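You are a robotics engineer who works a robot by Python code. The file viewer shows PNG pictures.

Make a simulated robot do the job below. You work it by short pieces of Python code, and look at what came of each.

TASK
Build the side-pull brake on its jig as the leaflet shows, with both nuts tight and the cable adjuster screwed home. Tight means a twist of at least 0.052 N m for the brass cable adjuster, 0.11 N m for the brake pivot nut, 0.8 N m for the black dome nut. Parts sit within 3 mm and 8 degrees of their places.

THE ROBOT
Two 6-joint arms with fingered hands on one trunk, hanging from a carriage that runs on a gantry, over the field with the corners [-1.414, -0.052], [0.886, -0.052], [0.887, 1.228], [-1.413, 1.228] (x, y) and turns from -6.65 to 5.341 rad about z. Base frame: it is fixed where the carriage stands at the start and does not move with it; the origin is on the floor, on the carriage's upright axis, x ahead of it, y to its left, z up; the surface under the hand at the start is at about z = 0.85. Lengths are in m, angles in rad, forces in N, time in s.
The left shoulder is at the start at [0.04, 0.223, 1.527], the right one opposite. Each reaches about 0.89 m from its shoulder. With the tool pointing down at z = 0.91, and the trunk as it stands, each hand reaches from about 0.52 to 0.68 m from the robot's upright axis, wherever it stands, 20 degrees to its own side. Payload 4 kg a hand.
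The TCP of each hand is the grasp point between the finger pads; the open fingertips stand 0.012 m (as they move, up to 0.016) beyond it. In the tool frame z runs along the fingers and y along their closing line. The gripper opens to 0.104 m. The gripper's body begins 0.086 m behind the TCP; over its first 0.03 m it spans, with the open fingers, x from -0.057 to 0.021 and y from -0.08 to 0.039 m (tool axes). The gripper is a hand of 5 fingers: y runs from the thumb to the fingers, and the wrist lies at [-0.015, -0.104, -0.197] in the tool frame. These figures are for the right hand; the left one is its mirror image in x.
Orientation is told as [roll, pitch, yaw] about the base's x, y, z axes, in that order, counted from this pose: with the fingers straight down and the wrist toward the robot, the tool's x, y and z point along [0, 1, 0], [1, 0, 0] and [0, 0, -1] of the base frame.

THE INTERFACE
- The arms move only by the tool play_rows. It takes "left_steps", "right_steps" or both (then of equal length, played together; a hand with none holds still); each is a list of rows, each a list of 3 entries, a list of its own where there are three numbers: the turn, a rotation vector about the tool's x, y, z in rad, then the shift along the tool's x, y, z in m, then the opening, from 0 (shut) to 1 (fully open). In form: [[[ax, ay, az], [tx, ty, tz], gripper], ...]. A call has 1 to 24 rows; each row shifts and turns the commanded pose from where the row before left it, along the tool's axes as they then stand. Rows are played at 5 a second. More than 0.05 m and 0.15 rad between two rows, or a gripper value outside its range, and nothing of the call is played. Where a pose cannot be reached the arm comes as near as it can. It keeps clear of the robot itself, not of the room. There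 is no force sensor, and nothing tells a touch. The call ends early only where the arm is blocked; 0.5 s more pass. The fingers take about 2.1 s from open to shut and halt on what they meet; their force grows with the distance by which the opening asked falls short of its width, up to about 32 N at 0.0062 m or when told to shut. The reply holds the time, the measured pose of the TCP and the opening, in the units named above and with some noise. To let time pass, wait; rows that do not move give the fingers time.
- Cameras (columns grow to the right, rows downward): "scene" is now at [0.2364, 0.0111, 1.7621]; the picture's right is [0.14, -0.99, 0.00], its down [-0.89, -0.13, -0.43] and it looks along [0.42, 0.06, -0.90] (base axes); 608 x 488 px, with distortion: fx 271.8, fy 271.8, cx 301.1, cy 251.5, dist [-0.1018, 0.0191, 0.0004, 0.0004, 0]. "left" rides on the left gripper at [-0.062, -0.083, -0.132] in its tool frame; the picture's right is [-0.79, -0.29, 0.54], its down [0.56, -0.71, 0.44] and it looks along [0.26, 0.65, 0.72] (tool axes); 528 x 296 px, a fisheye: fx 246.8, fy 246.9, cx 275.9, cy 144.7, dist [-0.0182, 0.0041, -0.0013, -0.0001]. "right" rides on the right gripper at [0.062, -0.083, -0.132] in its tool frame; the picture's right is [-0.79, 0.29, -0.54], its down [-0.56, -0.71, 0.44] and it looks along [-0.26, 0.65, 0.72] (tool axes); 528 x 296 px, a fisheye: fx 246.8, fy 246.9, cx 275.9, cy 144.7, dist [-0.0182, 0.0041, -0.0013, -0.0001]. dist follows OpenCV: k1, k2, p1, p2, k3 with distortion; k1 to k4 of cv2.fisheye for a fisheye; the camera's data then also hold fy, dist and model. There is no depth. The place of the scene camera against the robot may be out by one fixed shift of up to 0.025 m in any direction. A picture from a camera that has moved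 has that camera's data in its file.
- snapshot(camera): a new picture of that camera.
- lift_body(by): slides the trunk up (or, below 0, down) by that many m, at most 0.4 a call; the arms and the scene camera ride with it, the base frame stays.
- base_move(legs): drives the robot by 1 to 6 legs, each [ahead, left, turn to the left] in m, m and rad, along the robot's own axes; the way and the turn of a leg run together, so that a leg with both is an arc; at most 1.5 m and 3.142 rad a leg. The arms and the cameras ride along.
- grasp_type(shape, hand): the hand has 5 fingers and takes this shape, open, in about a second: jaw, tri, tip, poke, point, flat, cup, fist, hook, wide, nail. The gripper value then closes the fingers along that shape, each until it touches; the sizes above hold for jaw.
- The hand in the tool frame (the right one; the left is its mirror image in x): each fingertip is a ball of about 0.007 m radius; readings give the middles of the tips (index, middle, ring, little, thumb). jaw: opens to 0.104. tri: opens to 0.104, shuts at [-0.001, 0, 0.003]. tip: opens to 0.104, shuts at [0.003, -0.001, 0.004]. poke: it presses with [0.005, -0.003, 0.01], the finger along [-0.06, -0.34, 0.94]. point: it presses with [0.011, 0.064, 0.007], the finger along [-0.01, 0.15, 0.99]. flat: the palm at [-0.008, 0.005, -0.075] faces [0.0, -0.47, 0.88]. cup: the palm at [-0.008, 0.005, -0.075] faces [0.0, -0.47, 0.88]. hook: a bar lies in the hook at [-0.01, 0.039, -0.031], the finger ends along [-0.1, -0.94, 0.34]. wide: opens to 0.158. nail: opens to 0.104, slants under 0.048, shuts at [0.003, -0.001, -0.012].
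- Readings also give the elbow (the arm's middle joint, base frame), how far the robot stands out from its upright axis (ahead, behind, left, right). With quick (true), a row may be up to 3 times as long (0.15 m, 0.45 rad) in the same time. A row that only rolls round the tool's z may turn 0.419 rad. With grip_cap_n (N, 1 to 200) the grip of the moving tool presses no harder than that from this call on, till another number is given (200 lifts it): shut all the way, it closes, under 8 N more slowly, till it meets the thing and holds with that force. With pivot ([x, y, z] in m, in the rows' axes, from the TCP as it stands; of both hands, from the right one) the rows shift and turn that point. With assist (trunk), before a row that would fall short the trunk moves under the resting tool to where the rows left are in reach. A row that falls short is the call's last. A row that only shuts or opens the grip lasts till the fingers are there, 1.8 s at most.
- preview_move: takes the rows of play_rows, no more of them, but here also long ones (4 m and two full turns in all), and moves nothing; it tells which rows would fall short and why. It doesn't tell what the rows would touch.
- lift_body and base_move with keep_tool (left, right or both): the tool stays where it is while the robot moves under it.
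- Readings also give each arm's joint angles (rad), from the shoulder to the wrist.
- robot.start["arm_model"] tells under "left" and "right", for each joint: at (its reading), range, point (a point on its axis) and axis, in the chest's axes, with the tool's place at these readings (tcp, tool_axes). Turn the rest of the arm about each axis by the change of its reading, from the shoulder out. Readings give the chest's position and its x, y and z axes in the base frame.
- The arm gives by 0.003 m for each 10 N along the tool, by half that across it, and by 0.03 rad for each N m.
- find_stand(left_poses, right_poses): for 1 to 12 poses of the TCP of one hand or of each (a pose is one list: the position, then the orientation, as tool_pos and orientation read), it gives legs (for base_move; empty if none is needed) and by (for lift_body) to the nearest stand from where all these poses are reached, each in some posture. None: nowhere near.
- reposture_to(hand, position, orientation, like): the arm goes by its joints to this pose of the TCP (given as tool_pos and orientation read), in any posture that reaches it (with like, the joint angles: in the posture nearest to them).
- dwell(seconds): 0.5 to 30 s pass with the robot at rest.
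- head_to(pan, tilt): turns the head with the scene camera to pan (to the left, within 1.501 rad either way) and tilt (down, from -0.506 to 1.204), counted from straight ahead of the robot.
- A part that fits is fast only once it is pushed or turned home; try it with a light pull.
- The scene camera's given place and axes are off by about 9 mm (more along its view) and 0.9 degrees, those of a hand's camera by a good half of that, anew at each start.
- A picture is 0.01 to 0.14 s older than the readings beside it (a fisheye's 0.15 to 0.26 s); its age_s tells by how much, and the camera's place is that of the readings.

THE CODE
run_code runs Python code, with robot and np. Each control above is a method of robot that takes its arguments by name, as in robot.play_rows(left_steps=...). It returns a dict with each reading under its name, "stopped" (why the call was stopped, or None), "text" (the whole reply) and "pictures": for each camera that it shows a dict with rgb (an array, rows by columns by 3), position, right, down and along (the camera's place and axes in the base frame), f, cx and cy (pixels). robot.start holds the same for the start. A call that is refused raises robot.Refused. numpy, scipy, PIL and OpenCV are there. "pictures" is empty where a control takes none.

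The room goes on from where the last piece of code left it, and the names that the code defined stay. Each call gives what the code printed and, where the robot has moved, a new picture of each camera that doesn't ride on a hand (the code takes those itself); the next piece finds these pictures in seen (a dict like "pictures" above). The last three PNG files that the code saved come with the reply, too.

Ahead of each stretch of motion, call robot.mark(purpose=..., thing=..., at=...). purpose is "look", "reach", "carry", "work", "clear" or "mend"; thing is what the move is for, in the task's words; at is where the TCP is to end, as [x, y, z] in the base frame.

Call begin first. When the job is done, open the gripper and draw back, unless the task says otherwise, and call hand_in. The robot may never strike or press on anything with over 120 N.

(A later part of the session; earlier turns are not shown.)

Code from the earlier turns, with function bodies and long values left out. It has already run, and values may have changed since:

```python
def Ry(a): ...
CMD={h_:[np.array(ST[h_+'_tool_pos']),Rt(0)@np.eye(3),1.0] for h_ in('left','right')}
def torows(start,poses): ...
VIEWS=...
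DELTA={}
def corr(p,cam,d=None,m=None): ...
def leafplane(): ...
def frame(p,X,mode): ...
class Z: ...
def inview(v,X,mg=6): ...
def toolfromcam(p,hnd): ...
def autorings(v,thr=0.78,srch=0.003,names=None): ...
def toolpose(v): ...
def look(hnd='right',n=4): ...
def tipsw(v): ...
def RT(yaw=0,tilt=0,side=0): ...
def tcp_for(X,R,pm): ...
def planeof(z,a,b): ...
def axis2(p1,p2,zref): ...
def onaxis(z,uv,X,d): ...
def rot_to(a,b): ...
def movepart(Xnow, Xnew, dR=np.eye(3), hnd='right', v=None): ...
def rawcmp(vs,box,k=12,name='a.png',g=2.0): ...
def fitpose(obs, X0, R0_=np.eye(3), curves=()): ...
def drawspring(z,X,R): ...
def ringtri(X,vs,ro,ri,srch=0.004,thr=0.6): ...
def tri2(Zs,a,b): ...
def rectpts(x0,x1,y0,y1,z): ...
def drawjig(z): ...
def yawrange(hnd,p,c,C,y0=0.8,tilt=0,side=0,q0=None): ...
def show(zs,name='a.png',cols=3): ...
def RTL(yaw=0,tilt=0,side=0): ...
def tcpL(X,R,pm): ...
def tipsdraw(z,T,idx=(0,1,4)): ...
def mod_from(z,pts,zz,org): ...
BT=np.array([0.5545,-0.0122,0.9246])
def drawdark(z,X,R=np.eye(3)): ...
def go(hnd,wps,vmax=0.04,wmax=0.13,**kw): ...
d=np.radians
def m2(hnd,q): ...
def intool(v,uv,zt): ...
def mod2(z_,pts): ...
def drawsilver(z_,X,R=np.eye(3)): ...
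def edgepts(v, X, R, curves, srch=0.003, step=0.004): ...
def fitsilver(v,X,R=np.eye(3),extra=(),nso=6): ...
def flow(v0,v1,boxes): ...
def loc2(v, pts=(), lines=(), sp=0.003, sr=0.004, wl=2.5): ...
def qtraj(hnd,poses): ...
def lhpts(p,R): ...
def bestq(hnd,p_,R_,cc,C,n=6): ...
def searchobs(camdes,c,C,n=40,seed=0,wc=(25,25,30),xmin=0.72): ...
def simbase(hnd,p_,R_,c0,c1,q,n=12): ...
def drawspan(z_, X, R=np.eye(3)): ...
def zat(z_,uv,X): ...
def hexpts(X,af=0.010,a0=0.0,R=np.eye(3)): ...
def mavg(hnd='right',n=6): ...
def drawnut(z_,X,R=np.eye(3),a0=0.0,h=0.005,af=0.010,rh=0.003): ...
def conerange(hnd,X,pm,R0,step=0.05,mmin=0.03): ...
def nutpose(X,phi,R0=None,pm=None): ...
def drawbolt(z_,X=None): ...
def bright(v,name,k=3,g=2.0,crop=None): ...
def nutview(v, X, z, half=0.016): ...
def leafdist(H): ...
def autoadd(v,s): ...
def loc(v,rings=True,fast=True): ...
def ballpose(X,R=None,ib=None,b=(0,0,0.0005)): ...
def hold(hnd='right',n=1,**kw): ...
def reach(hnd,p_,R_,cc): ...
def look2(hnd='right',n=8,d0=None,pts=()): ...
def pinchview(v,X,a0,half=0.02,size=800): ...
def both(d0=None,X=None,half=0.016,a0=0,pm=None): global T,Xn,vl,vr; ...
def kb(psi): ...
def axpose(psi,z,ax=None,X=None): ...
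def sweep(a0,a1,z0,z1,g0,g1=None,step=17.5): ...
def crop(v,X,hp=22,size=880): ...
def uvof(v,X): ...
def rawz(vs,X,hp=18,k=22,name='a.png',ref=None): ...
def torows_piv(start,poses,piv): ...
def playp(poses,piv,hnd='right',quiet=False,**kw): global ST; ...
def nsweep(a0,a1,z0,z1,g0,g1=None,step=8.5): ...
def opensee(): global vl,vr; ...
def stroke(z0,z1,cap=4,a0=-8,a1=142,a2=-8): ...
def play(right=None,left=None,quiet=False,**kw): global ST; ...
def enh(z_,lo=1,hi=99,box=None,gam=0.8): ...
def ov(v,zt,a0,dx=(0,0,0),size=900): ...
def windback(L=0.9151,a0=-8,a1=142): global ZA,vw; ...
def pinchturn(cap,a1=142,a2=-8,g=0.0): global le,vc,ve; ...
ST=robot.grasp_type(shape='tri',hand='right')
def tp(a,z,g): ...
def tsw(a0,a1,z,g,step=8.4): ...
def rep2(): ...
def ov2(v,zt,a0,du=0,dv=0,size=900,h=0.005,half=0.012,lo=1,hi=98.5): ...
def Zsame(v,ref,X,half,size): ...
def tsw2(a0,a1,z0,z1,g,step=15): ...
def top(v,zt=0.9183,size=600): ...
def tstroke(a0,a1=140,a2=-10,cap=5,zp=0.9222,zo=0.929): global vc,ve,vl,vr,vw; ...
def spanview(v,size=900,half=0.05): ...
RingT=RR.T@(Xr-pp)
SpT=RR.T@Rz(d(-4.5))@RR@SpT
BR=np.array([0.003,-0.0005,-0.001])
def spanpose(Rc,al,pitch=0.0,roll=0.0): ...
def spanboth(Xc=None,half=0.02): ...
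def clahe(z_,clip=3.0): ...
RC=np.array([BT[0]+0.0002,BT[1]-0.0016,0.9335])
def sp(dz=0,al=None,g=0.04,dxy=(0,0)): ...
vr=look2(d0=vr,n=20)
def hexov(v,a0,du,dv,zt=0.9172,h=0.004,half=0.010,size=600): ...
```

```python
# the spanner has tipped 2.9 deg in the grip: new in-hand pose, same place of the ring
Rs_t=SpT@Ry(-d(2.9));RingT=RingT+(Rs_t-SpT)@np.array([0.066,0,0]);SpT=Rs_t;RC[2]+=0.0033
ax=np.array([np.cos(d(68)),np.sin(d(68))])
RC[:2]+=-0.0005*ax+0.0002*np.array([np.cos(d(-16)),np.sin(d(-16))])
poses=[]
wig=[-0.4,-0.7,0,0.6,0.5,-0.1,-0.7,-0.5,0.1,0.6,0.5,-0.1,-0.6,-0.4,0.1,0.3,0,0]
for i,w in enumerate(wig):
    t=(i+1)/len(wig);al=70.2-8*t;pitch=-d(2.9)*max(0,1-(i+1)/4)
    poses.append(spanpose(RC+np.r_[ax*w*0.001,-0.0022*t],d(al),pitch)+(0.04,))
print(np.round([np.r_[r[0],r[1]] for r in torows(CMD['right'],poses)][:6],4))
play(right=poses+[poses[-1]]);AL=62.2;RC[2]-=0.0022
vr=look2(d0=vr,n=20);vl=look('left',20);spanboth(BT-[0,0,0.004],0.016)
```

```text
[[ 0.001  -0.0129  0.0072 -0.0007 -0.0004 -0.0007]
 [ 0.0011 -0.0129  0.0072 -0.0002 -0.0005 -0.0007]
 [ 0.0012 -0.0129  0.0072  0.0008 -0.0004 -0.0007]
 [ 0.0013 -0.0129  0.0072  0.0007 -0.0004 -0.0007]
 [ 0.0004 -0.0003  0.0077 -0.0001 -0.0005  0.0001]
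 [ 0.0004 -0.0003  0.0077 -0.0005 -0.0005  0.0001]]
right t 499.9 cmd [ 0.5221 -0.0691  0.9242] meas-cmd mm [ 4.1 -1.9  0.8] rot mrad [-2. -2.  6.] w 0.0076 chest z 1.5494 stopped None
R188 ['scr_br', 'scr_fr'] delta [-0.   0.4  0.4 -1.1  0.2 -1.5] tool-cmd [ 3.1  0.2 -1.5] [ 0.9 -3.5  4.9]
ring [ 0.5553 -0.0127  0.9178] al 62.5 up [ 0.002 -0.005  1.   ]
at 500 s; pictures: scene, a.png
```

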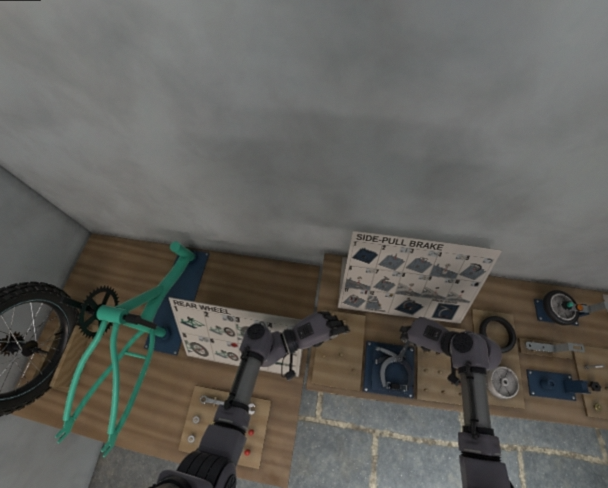

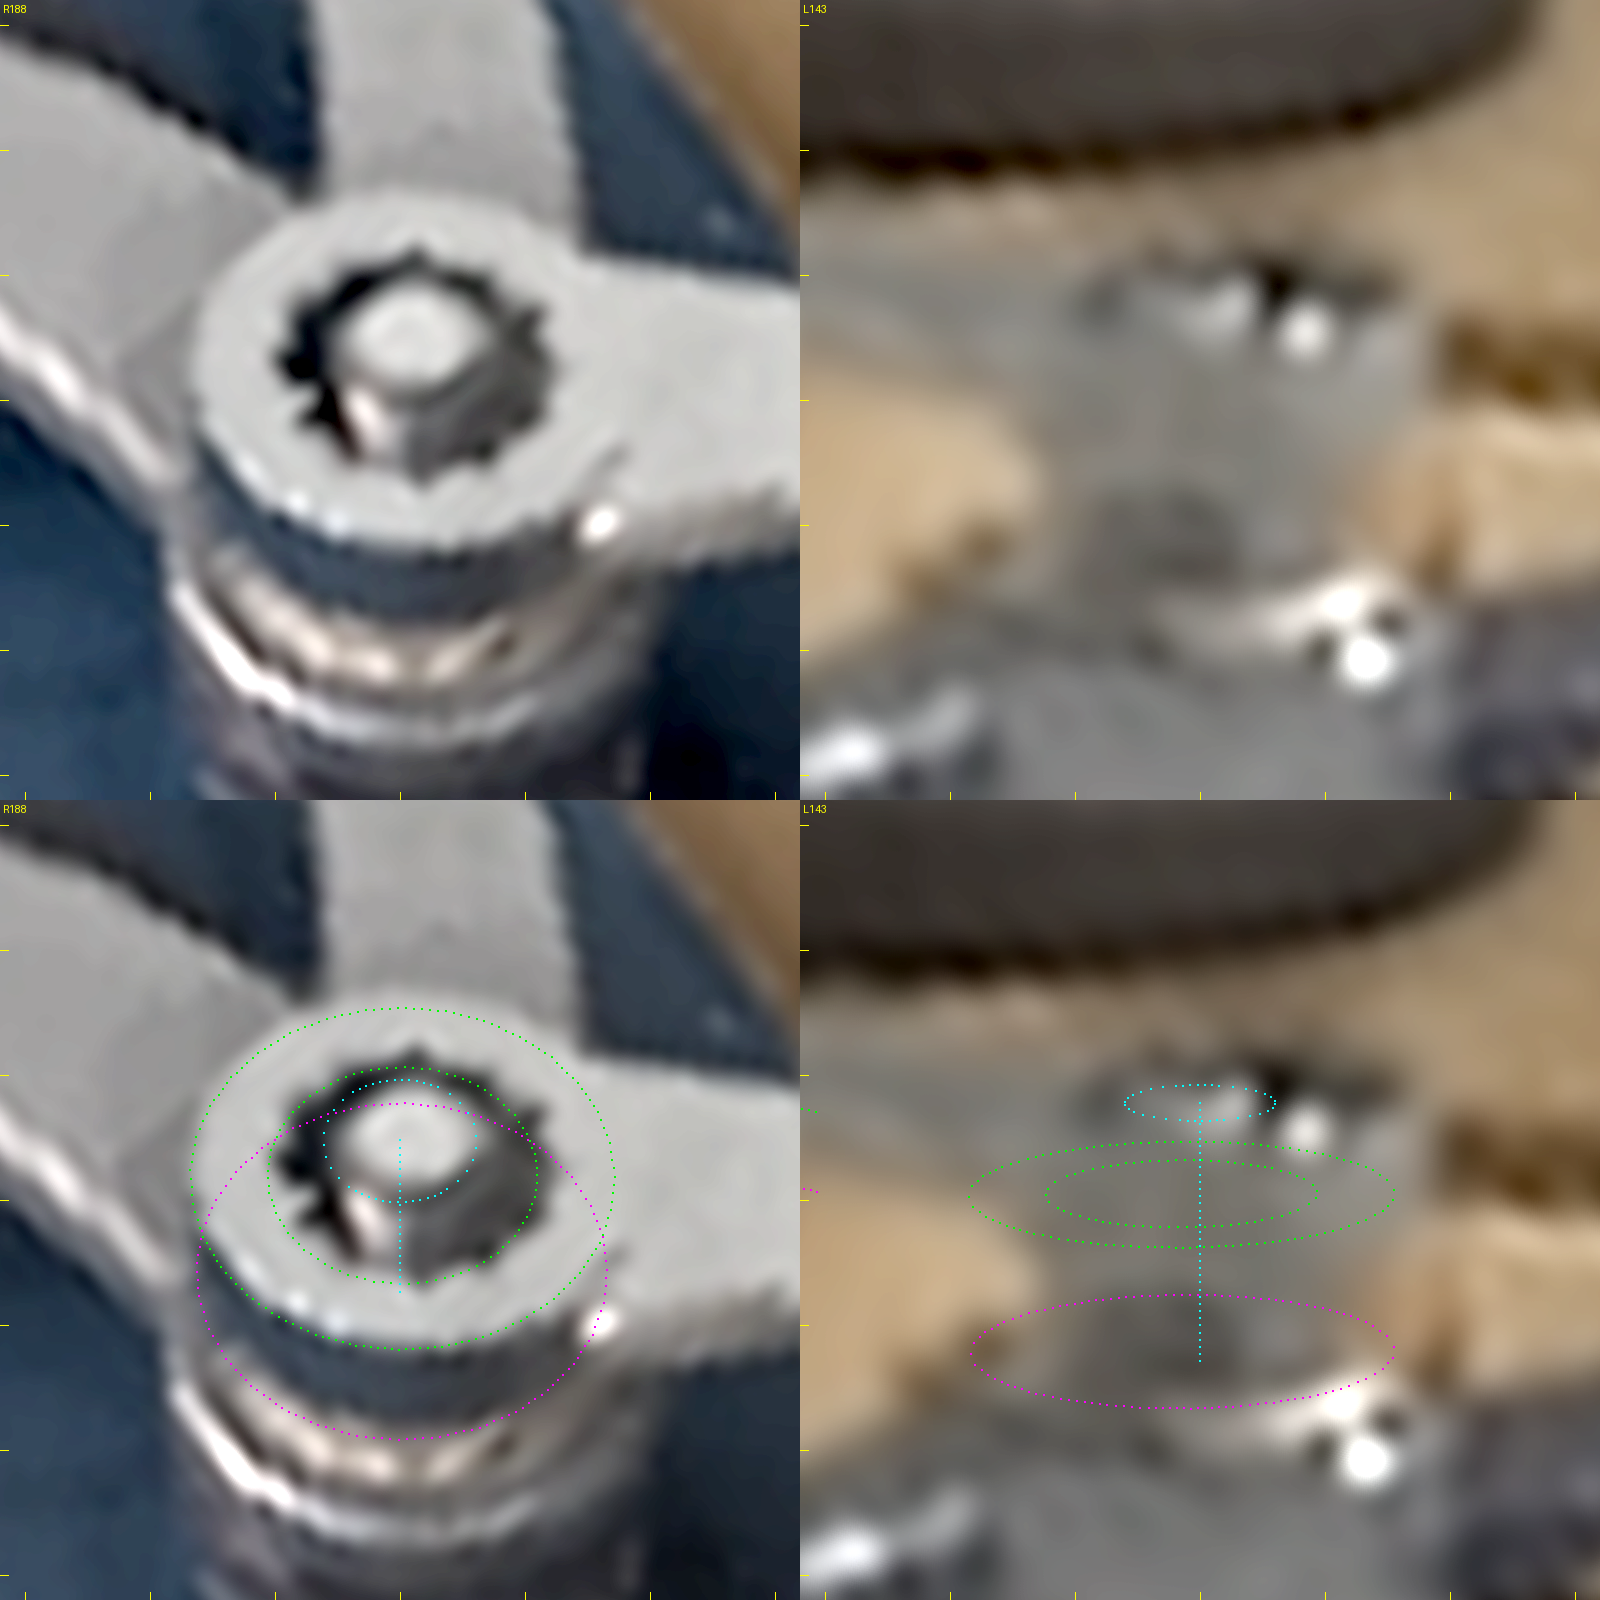

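```python
def ringlook():
    global vr,vl
    vr=look2(d0=vr,n=20);vl=look('left',20)
    pp,RR=toolpose(vr);Xr=pp+RR@RingT;Rs=RR@SpT;print('ring',Xr.round(4),'al',np.degrees(np.arctan2(Rs[1,0],Rs[0,0])).round(1))
    Xc=BT-[0,0,0.004]
    show([enh(Z(vr,Xc,0.016,'side',800),0.5,99.5),enh(Zsame(vl,'L140',Xc,0.016,800),0.5,99.5)],cols=2)
u=np.array([np.cos(d(-23)),np.sin(d(-23))])
RC[:2]+=0.0013*u;AL=65.0;RC[2]-=0.0003
play(right=[sp(0.0002,63.5,dxy=-0.0006*u),sp(0),sp(0),sp(0)])
ringlook()
```

```text
right t 500.8 cmd [ 0.526  -0.071   0.9239] meas-cmd mm [ 3.  -1.2 -0.7] rot mrad [ 1. -3. -1.] w 0.0079 chest z 1.5494 stopped None
R189 ['scr_br', 'scr_fr'] delta [ 0.3 -0.4  0.6  0.7  0.9 -1.5] tool-cmd [ 3.1  0.5 -1.3] [-0.3 -4.1 -3.4]
ring [ 0.557  -0.0132  0.9177] al 64.8
at 501 s; pictures: scene, a.png
```

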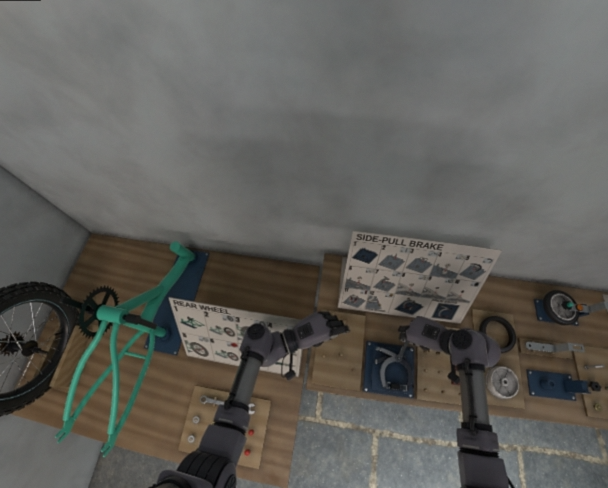

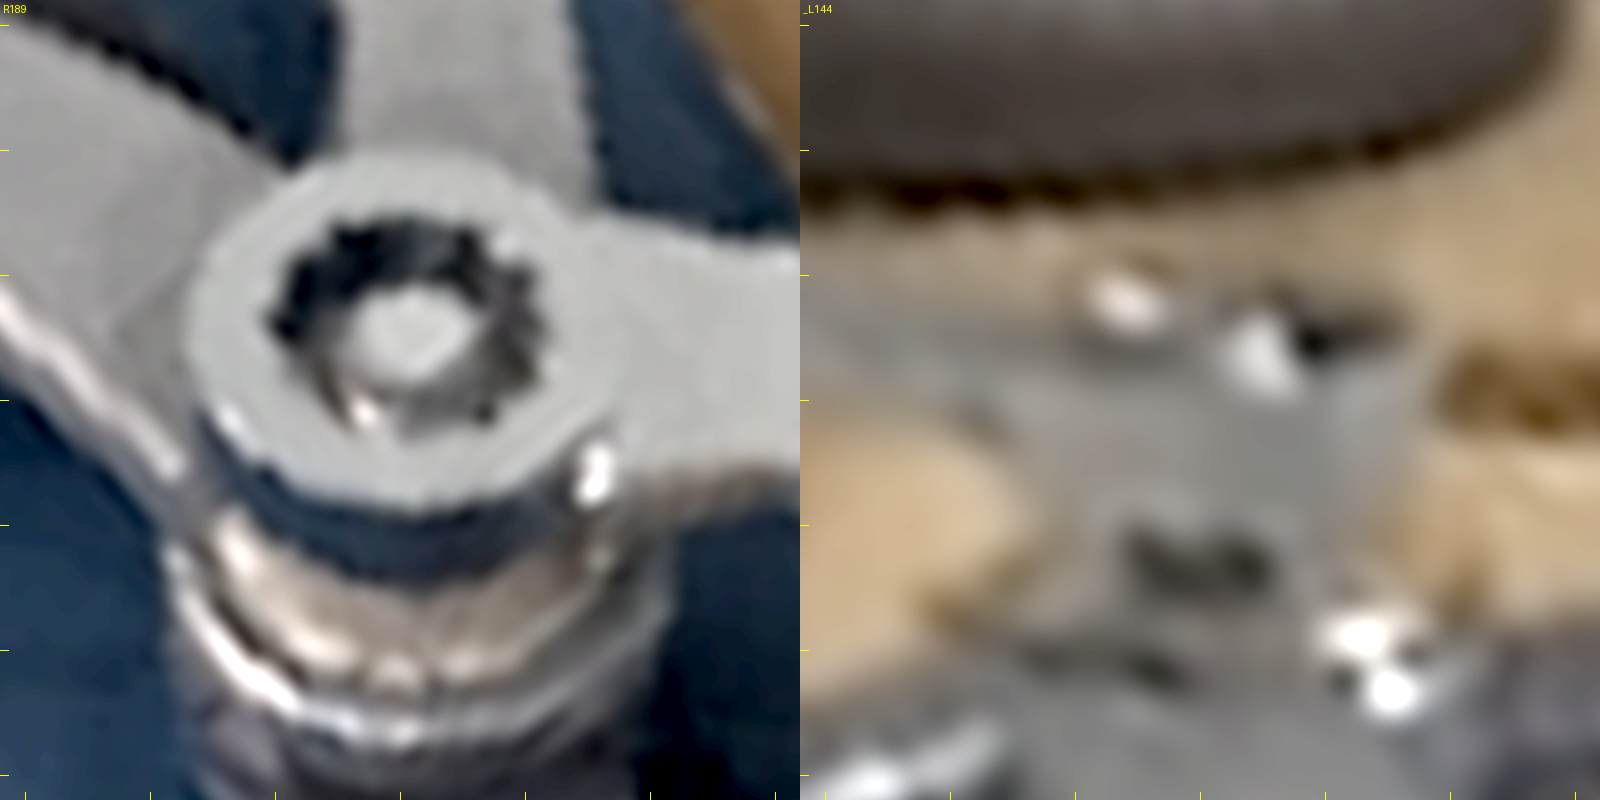

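```python
def star(X,a,af=0.0102):
    an=d(a)+np.arange(25)*np.pi/12;r=np.where(np.arange(25)%2==0,af/np.sqrt(3),af/2/np.cos(np.pi/12))
    return np.array(X)+np.c_[r*np.cos(an),r*np.sin(an),0*an]
from scipy import ndimage as ndi
def ringfit(v,z=0.9237,X0=None,show_=False):
    X0=np.r_[BT[:2],z] if X0 is None else np.array(X0);S=400;half=0.010
    z_=Z(v,X0,half,'top',S);a=np.array(z_.im).astype(float).mean(2)
    def samp(P):q=z_.px(P);return ndi.map_coordinates(a,[q[:,1],q[:,0]],order=1,mode='nearest')
    an=np.arange(180)*2*np.pi/180;E=np.c_[np.cos(an),np.sin(an),0*an];best=None
    for dx in np.arange(-0.002,0.00201,0.0001):
        for dy in np.arange(-0.002,0.00201,0.0001):
            c=X0+[dx,dy,0];s=np.mean(np.minimum(samp(c+E*0.0064),210)-samp(c+E*0.0048))
            if best is None or s>best[0]:best=(s,c)
    c=best[1];prof=sum(samp(c+E*r) for r in (0.0053,0.0055,0.0057,0.0059));f=np.sum(prof*np.exp(-12j*an));ang=(np.degrees(np.angle(-f))*-1/12)%30
    return c,ang,abs(f)/180
for v,z in (('R184',0.9365),('R185',0.9252),('R186',0.9237),('R187',0.9237),('R188',0.9237),('R189',0.9237)):
    c,ang,amp=ringfit(v,z);pp,RR=toolpose(v);print(v,((c-BT)*1000).round(2),'notch',round(ang,1),'amp',round(amp,1),'tool x dir',np.degrees(np.arctan2(RR[1,0],RR[0,0])).round(1))
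c,ang,amp=ringfit(vr)
z1=Z(vr,np.r_[BT[:2],0.9237]+[-0.012,-0.025,0],0.04,'top',900);z1.line(star(c,ang));z1.line(np.array([c,c-0.07*np.array([np.cos(d(ang+60)),np.sin(d(ang+60)),0])]))
z2=enh(Z(vr,c,0.010,'top',900),0.5,99);z2.line(star(c,ang))
show([z1,z2],cols=2)
show([clahe(Zsame(v,'L140',np.r_[BT[:2],0.9155],0.010,600),2) for v in ('L139','L140','L141','L142','L143','L144')],name='b.png',cols=3)
```

```text
R184 [ 0.   0.8 11.9] notch 26.8 amp 34.8 tool x dir 60.2
R185 [ 1.1 -1.   0.6] notch 11.9 amp 35.6 tool x dir 75.1
R186 [-0.6 -1.2 -0.9] notch 10.4 amp 37.3 tool x dir 74.2
R187 [ 0.7  0.4 -0.9] notch 10.1 amp 32.8 tool x dir 74.1
R188 [-0.8 -0.4 -0.9] notch 3.5 amp 46.1 tool x dir 66.4
R189 [ 1.2 -0.9 -0.9] notch 5.5 amp 37.8 tool x dir 68.8
at 501 s; pictures: a.png, b.png
```

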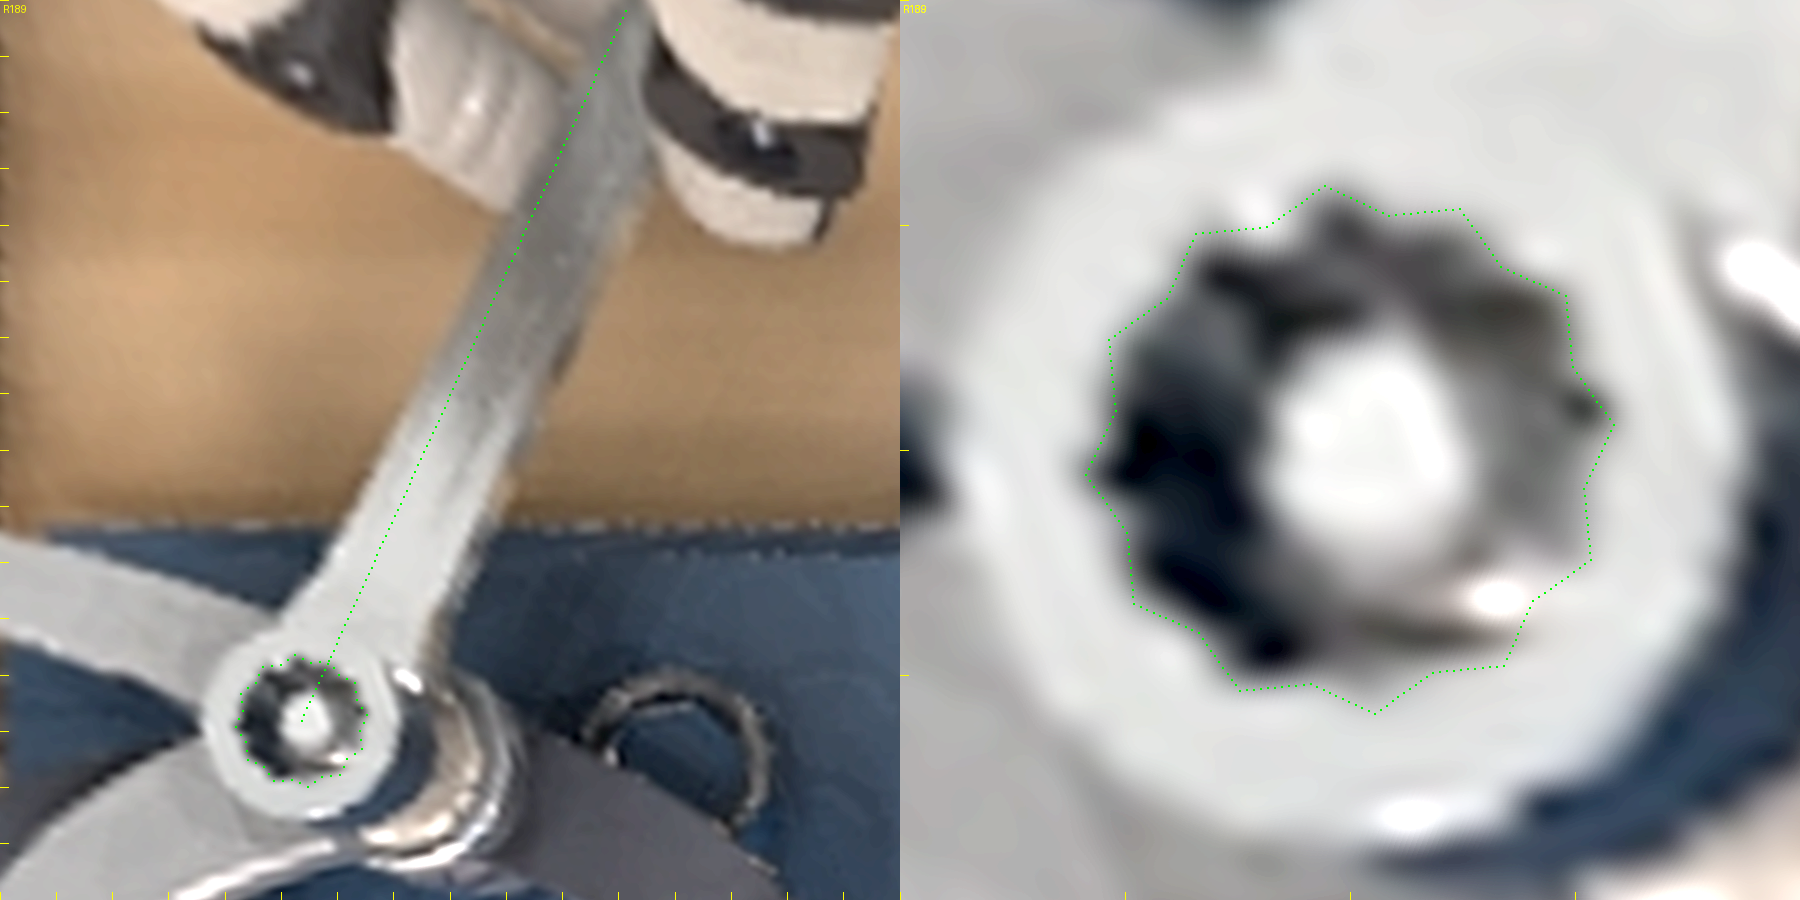

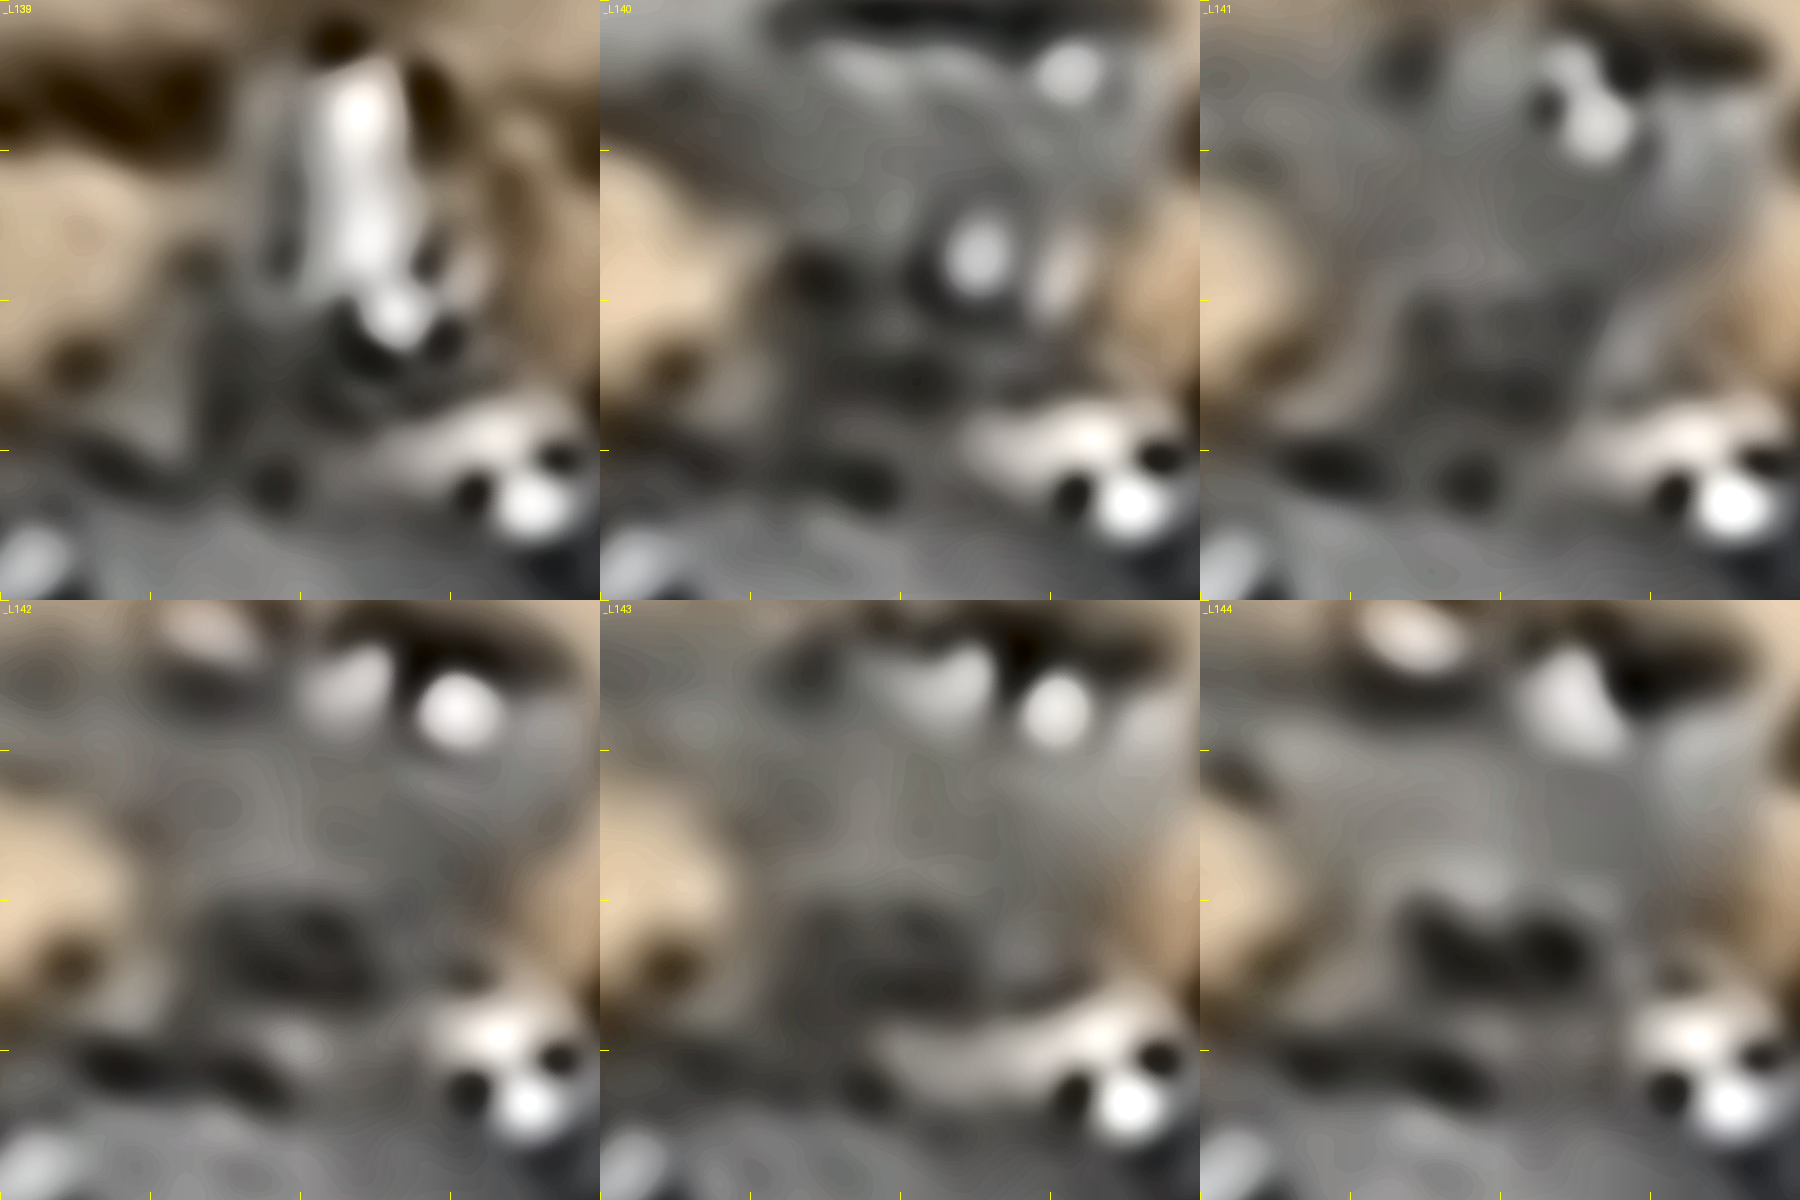

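```python
def boltfit(v,z=0.9238,c0=None):
    X0=np.r_[BT[:2],z];z_=Z(v,X0,0.008,'top',320);a=np.array(z_.im).astype(float).mean(2)
    def samp(P):q=z_.px(P);return ndi.map_coordinates(a,[q[:,1],q[:,0]],order=1,mode='nearest')
    an=np.arange(90)*2*np.pi/90;E=np.c_[np.cos(an),np.sin(an),0*an];best=None
    for dx in np.arange(-0.002,0.00201,0.0001):
        for dy in np.arange(-0.002,0.00201,0.0001):
            c=X0+[dx,dy,0];s=np.mean(samp(c+E*0.0016)-samp(c+E*0.003))
            if best is None or s>best[0]:best=(s,c)
    return best[1]
def ringoff(v,z=0.9237):
    c,ang,amp=ringfit(v,z);b=boltfit(v);print(v,'ring-bolt mm',((c-b)[:2]*1000).round(2),'notch',round(ang,1));return (c-b)[:2]
for v in ('R186','R187','R188','R189'):e=ringoff(v)
Rs_t=SpT@Ry(-d(2.0));RingT=RingT+(Rs_t-SpT)@np.array([0.066,0,0]);SpT=Rs_t;RC[2]+=0.0023
poses=[]
for i in range(12):
    t=(i+1)/12;pitch=-d(2.0)*max(0,1-(i+1)/5)
    poses.append(spanpose(RC+np.r_[-e*min(1,2*t),-0.0008*t],d(65-27*t),pitch)+(0.04,))
play(right=poses+[poses[-1]]*2);AL=38;RC+=np.r_[-e,-0.0008]
ringlook();e=ringoff(vr)
```

```text
R186 ring-bolt mm [-1.4 -0.5] notch 10.4
R187 ring-bolt mm [-0.5  0.8] notch 10.1
R188 ring-bolt mm [-1.4  0.5] notch 3.5
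R189 ring-bolt mm [0.5 0. ] notch 5.5
right t 503.7 cmd [ 0.5026 -0.0521  0.9253] meas-cmd mm [ 4.  -1.4 -0.9] rot mrad [-2. -5.  7.] w 0.008 chest z 1.5494 stopped None
Traceback (most recent call last):
  File "code286", line 19, in <module>
    ringlook();e=ringoff(vr)
    ~~~~~~~~^^
  File "code284", line 3, in ringlook
    vr=look2(d0=vr,n=20);vl=look('left',20)
  File "code218", line 9, in look2
    rg=autorings(v,0.65,0.004);cam,p=VIEWS[v];D0=DELTA[v].copy()
  File "code28", line 8, in autorings
    uv,sc,Y=ringfit(v,PTS[nm],ro,ri,chan=[0,0,1],srch=srch)
            ~~~~~~~^^^^^^^^^^^^^^^^^^^^^^^^^^^^^^^^^^^^^^^^
TypeError: ringfit() got an unexpected keyword argument 'chan'
at 504 s; pictures: scene
```

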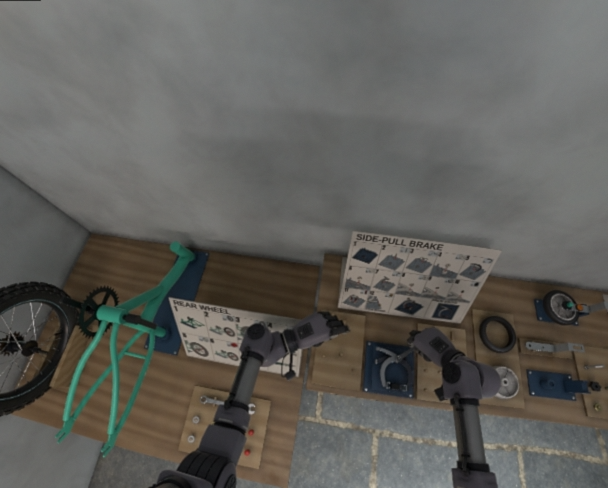

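```python
import linecache,ast
starfit=ringfit
found=[]
for k in list(linecache.cache):
    if k.startswith('code'):
        try:src=''.join(linecache.cache[k][2])
        except Exception:continue
        if 'def ringfit' in src:
            for n_ in ast.parse(src).body:
                if isinstance(n_,ast.FunctionDef) and n_.name=='ringfit':found.append((int(k[4:]),ast.get_source_segment(src,n_)))
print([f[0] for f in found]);old=[f for f in sorted(found) if 'chan' in f[1]][-1][1];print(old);exec(old)
def ringoff(v,z=0.9237):
    c,ang,amp=starfit(v,z);b=boltfit(v);print(v,'ring-bolt mm',((c-b)[:2]*1000).round(2),'notch',round(ang,1));return (c-b)[:2]
# names defined more than once, to catch other overwrites
defs={}
for k in list(linecache.cache):
    if k.startswith('code'):
        try:
            for n_ in ast.parse(''.join(linecache.cache[k][2])).body:
                if isinstance(n_,ast.FunctionDef):defs.setdefault(n_.name,[]).append(int(k[4:]))
        except Exception:pass
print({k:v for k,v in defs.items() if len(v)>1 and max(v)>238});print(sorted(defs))
ringlook();e=ringoff(vr)
```

```text
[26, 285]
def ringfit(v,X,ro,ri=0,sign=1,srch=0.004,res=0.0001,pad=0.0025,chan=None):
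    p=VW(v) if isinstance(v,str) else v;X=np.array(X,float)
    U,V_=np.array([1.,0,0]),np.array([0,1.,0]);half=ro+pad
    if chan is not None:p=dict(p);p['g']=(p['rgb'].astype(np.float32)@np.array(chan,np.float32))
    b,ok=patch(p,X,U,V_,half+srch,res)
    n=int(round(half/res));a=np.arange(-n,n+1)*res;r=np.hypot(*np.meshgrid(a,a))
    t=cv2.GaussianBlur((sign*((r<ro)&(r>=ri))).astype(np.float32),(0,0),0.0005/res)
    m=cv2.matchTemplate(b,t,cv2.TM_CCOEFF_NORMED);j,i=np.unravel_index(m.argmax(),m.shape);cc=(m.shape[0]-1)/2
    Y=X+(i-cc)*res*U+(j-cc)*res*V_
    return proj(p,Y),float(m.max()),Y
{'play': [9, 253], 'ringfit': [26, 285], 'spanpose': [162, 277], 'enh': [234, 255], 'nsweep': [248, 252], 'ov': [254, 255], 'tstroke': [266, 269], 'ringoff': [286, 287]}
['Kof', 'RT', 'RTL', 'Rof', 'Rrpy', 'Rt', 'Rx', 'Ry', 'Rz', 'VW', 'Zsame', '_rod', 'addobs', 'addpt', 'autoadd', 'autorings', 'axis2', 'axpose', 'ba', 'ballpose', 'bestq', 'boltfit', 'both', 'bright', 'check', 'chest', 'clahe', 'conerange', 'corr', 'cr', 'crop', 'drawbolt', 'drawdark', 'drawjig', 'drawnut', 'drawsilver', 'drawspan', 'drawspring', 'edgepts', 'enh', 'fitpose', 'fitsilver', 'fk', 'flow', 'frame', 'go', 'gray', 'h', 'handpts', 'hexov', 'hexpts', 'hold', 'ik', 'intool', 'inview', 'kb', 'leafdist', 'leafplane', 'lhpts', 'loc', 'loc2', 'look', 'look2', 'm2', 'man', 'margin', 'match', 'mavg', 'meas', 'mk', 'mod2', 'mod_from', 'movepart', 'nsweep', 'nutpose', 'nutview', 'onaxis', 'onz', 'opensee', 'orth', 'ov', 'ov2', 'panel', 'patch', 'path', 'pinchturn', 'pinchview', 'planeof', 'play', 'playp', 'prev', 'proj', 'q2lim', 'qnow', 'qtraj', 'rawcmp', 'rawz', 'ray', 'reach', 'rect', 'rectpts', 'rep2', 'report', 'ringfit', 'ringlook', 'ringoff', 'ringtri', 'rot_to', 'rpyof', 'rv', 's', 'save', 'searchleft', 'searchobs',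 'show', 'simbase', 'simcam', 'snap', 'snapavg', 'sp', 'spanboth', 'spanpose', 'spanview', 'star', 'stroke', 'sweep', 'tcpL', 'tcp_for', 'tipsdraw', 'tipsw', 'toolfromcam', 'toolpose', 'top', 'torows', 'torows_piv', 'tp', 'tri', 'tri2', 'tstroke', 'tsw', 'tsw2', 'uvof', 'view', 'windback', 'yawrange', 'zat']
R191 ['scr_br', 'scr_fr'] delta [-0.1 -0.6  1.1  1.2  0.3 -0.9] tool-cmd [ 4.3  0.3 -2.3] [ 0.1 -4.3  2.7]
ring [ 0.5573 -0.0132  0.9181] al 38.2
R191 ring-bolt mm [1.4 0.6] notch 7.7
at 504 s; pictures: a.png
```

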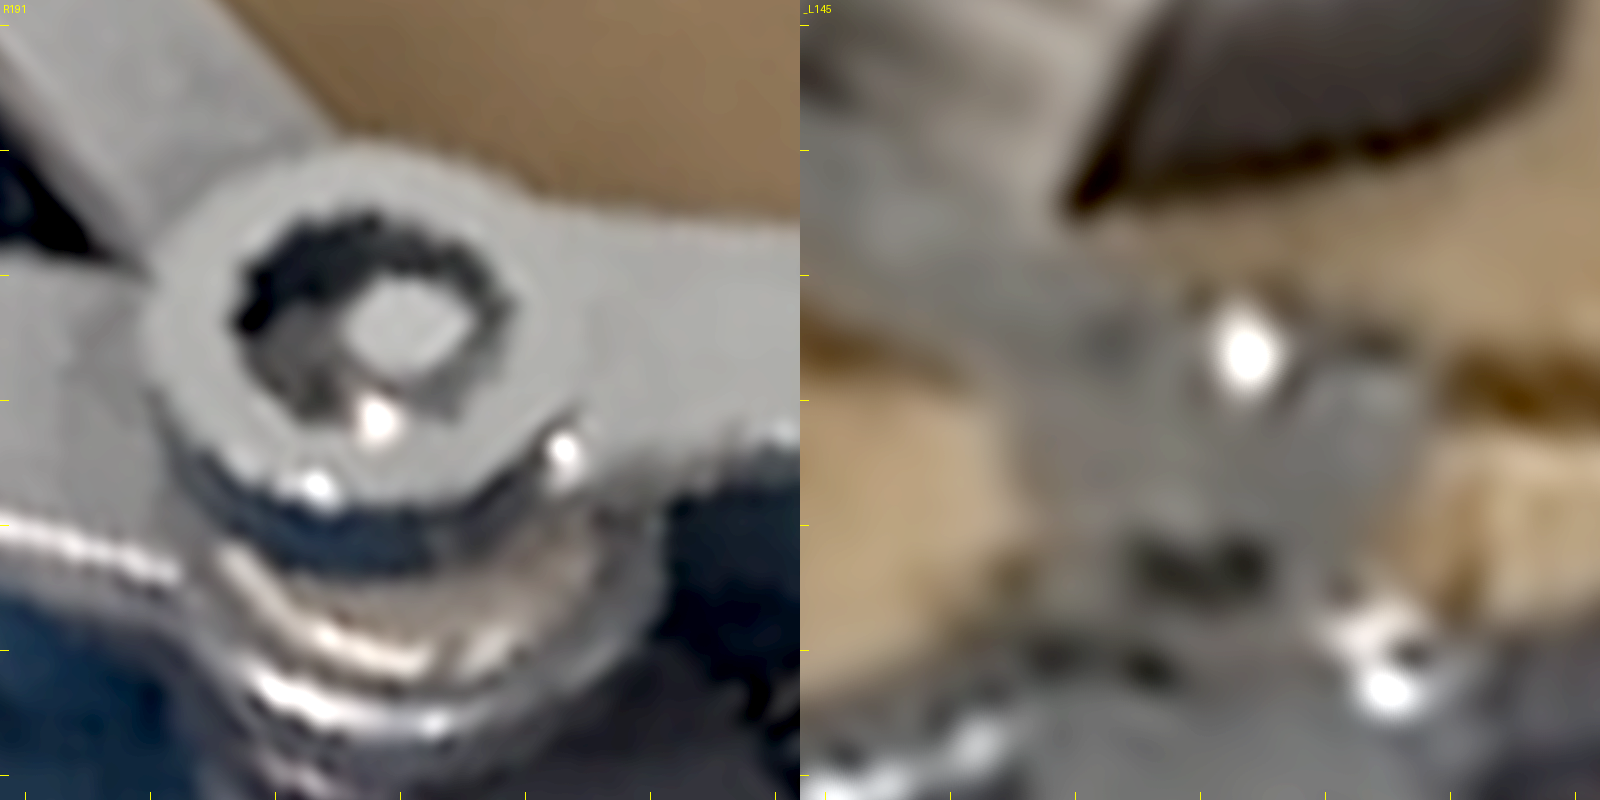

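```python
RC[:2]-=0.9*e;AL=35.3;RC[2]-=0.0005
play(right=[sp(0.0003,36.8,dxy=0.5*e),sp(0),sp(0),sp(0)])
ringlook();e=ringoff(vr)
```

```text
right t 504.6 cmd [ 0.4996 -0.0502  0.9248] meas-cmd mm [ 4.1 -0.3 -0.1] rot mrad [-2.  4.  2.] w 0.0074 chest z 1.5494 stopped None
R192 ['scr_br', 'scr_fr'] delta [-0.6 -0.1  0.9  0.1 -0.8 -0.8] tool-cmd [ 4.2  0.3 -1.1] [-0.3  5.   1.6]
ring [ 0.5561 -0.0137  0.9183] al 35.4
R192 ring-bolt mm [ 0.6 -0.4] notch 6.3
at 505 s; pictures: scene, a.png
```

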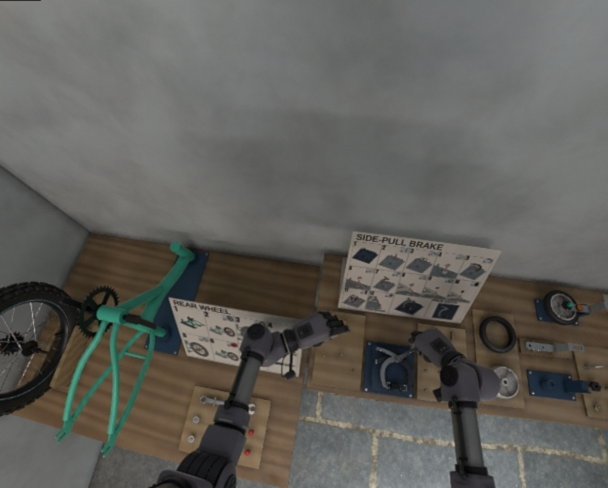

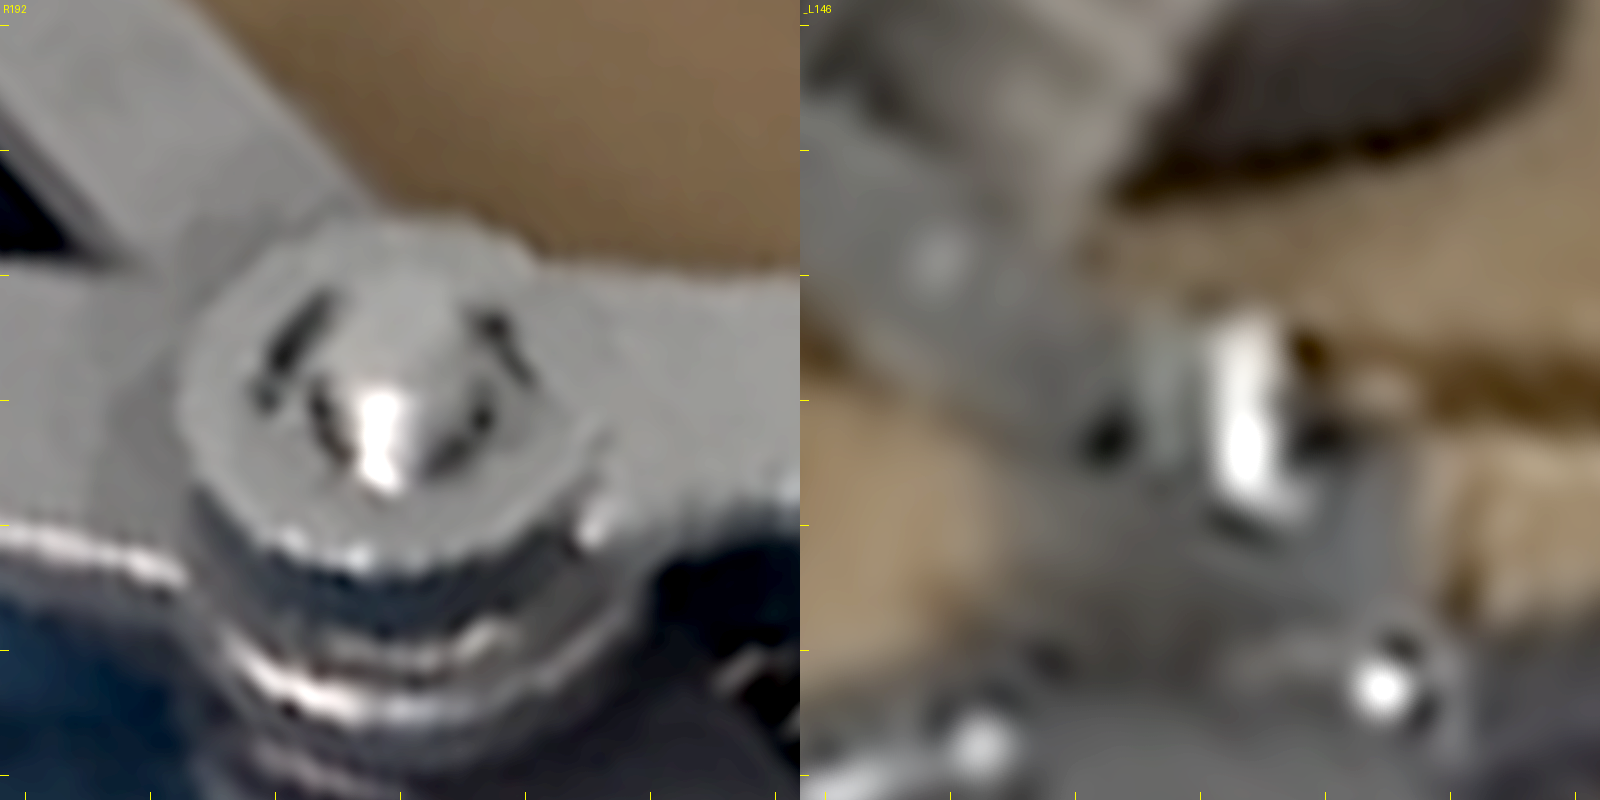

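```python
RC[2]-=0.0008
def pull(a1,step=2.0,g=0.04,**kw):
    global AL,vr,vl
    n=int(np.ceil(abs(a1-AL)/step));poses=[sp(0,AL+(a1-AL)*(i+1)/n,g) for i in range(n)]
    play(right=poses+[poses[-1]]*2,**kw);AL=a1
    vr=look2(d0=vr,n=16);vl=look('left',12);pp,RR=toolpose(vr)
    t=np.array([np.sin(d(-AL)),np.cos(d(AL))]);t=np.array([-np.sin(d(AL)),np.cos(d(AL))])
    print('al',AL,'lead along the pull mm',(((pp-CMD['right'][0]-BR)[:2]@t)*1000).round(1),'tips',np.array(ST['right_fingertips'])[[0,1,4]].tolist())
def spantop(v,a,size=900):
    c=np.r_[BT[:2],0.9185];u=np.array([np.cos(d(a)),np.sin(d(a)),0]);z_=Z(v,c-0.032*u,0.048,'top',size);n=np.array([-u[1],u[0],0])
    for s_ in (-1,1):z_.line(np.array([c-0.02*u+s_*0.0045*n,c-0.08*u+s_*0.0045*n]))
    return z_
v0=vr;pull(24)
show([spantop(v0,35.3),spantop(vr,AL)],cols=2)
```

```text
right t 506.3 cmd [ 0.4936 -0.0393  0.924 ] meas-cmd mm [ 3.8  0.3 -1.9] rot mrad [-7. -1.  1.] w 0.0074 chest z 1.5494 stopped None
R193 ['scr_br'] delta [-0.4 -0.3  0.9  0.3 -0.6 -1. ] tool-cmd [ 4.5 -0.3 -1.6] [-6.7 -3.3  0.2]
al 24 lead along the pull mm -0.4 tips [[0.0052, 0.0109, 0.0033], [-0.0101, 0.0106, 0.0037], [-0.0003, -0.0103, 0.0019]]
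at 506 s; pictures: scene, a.png
```

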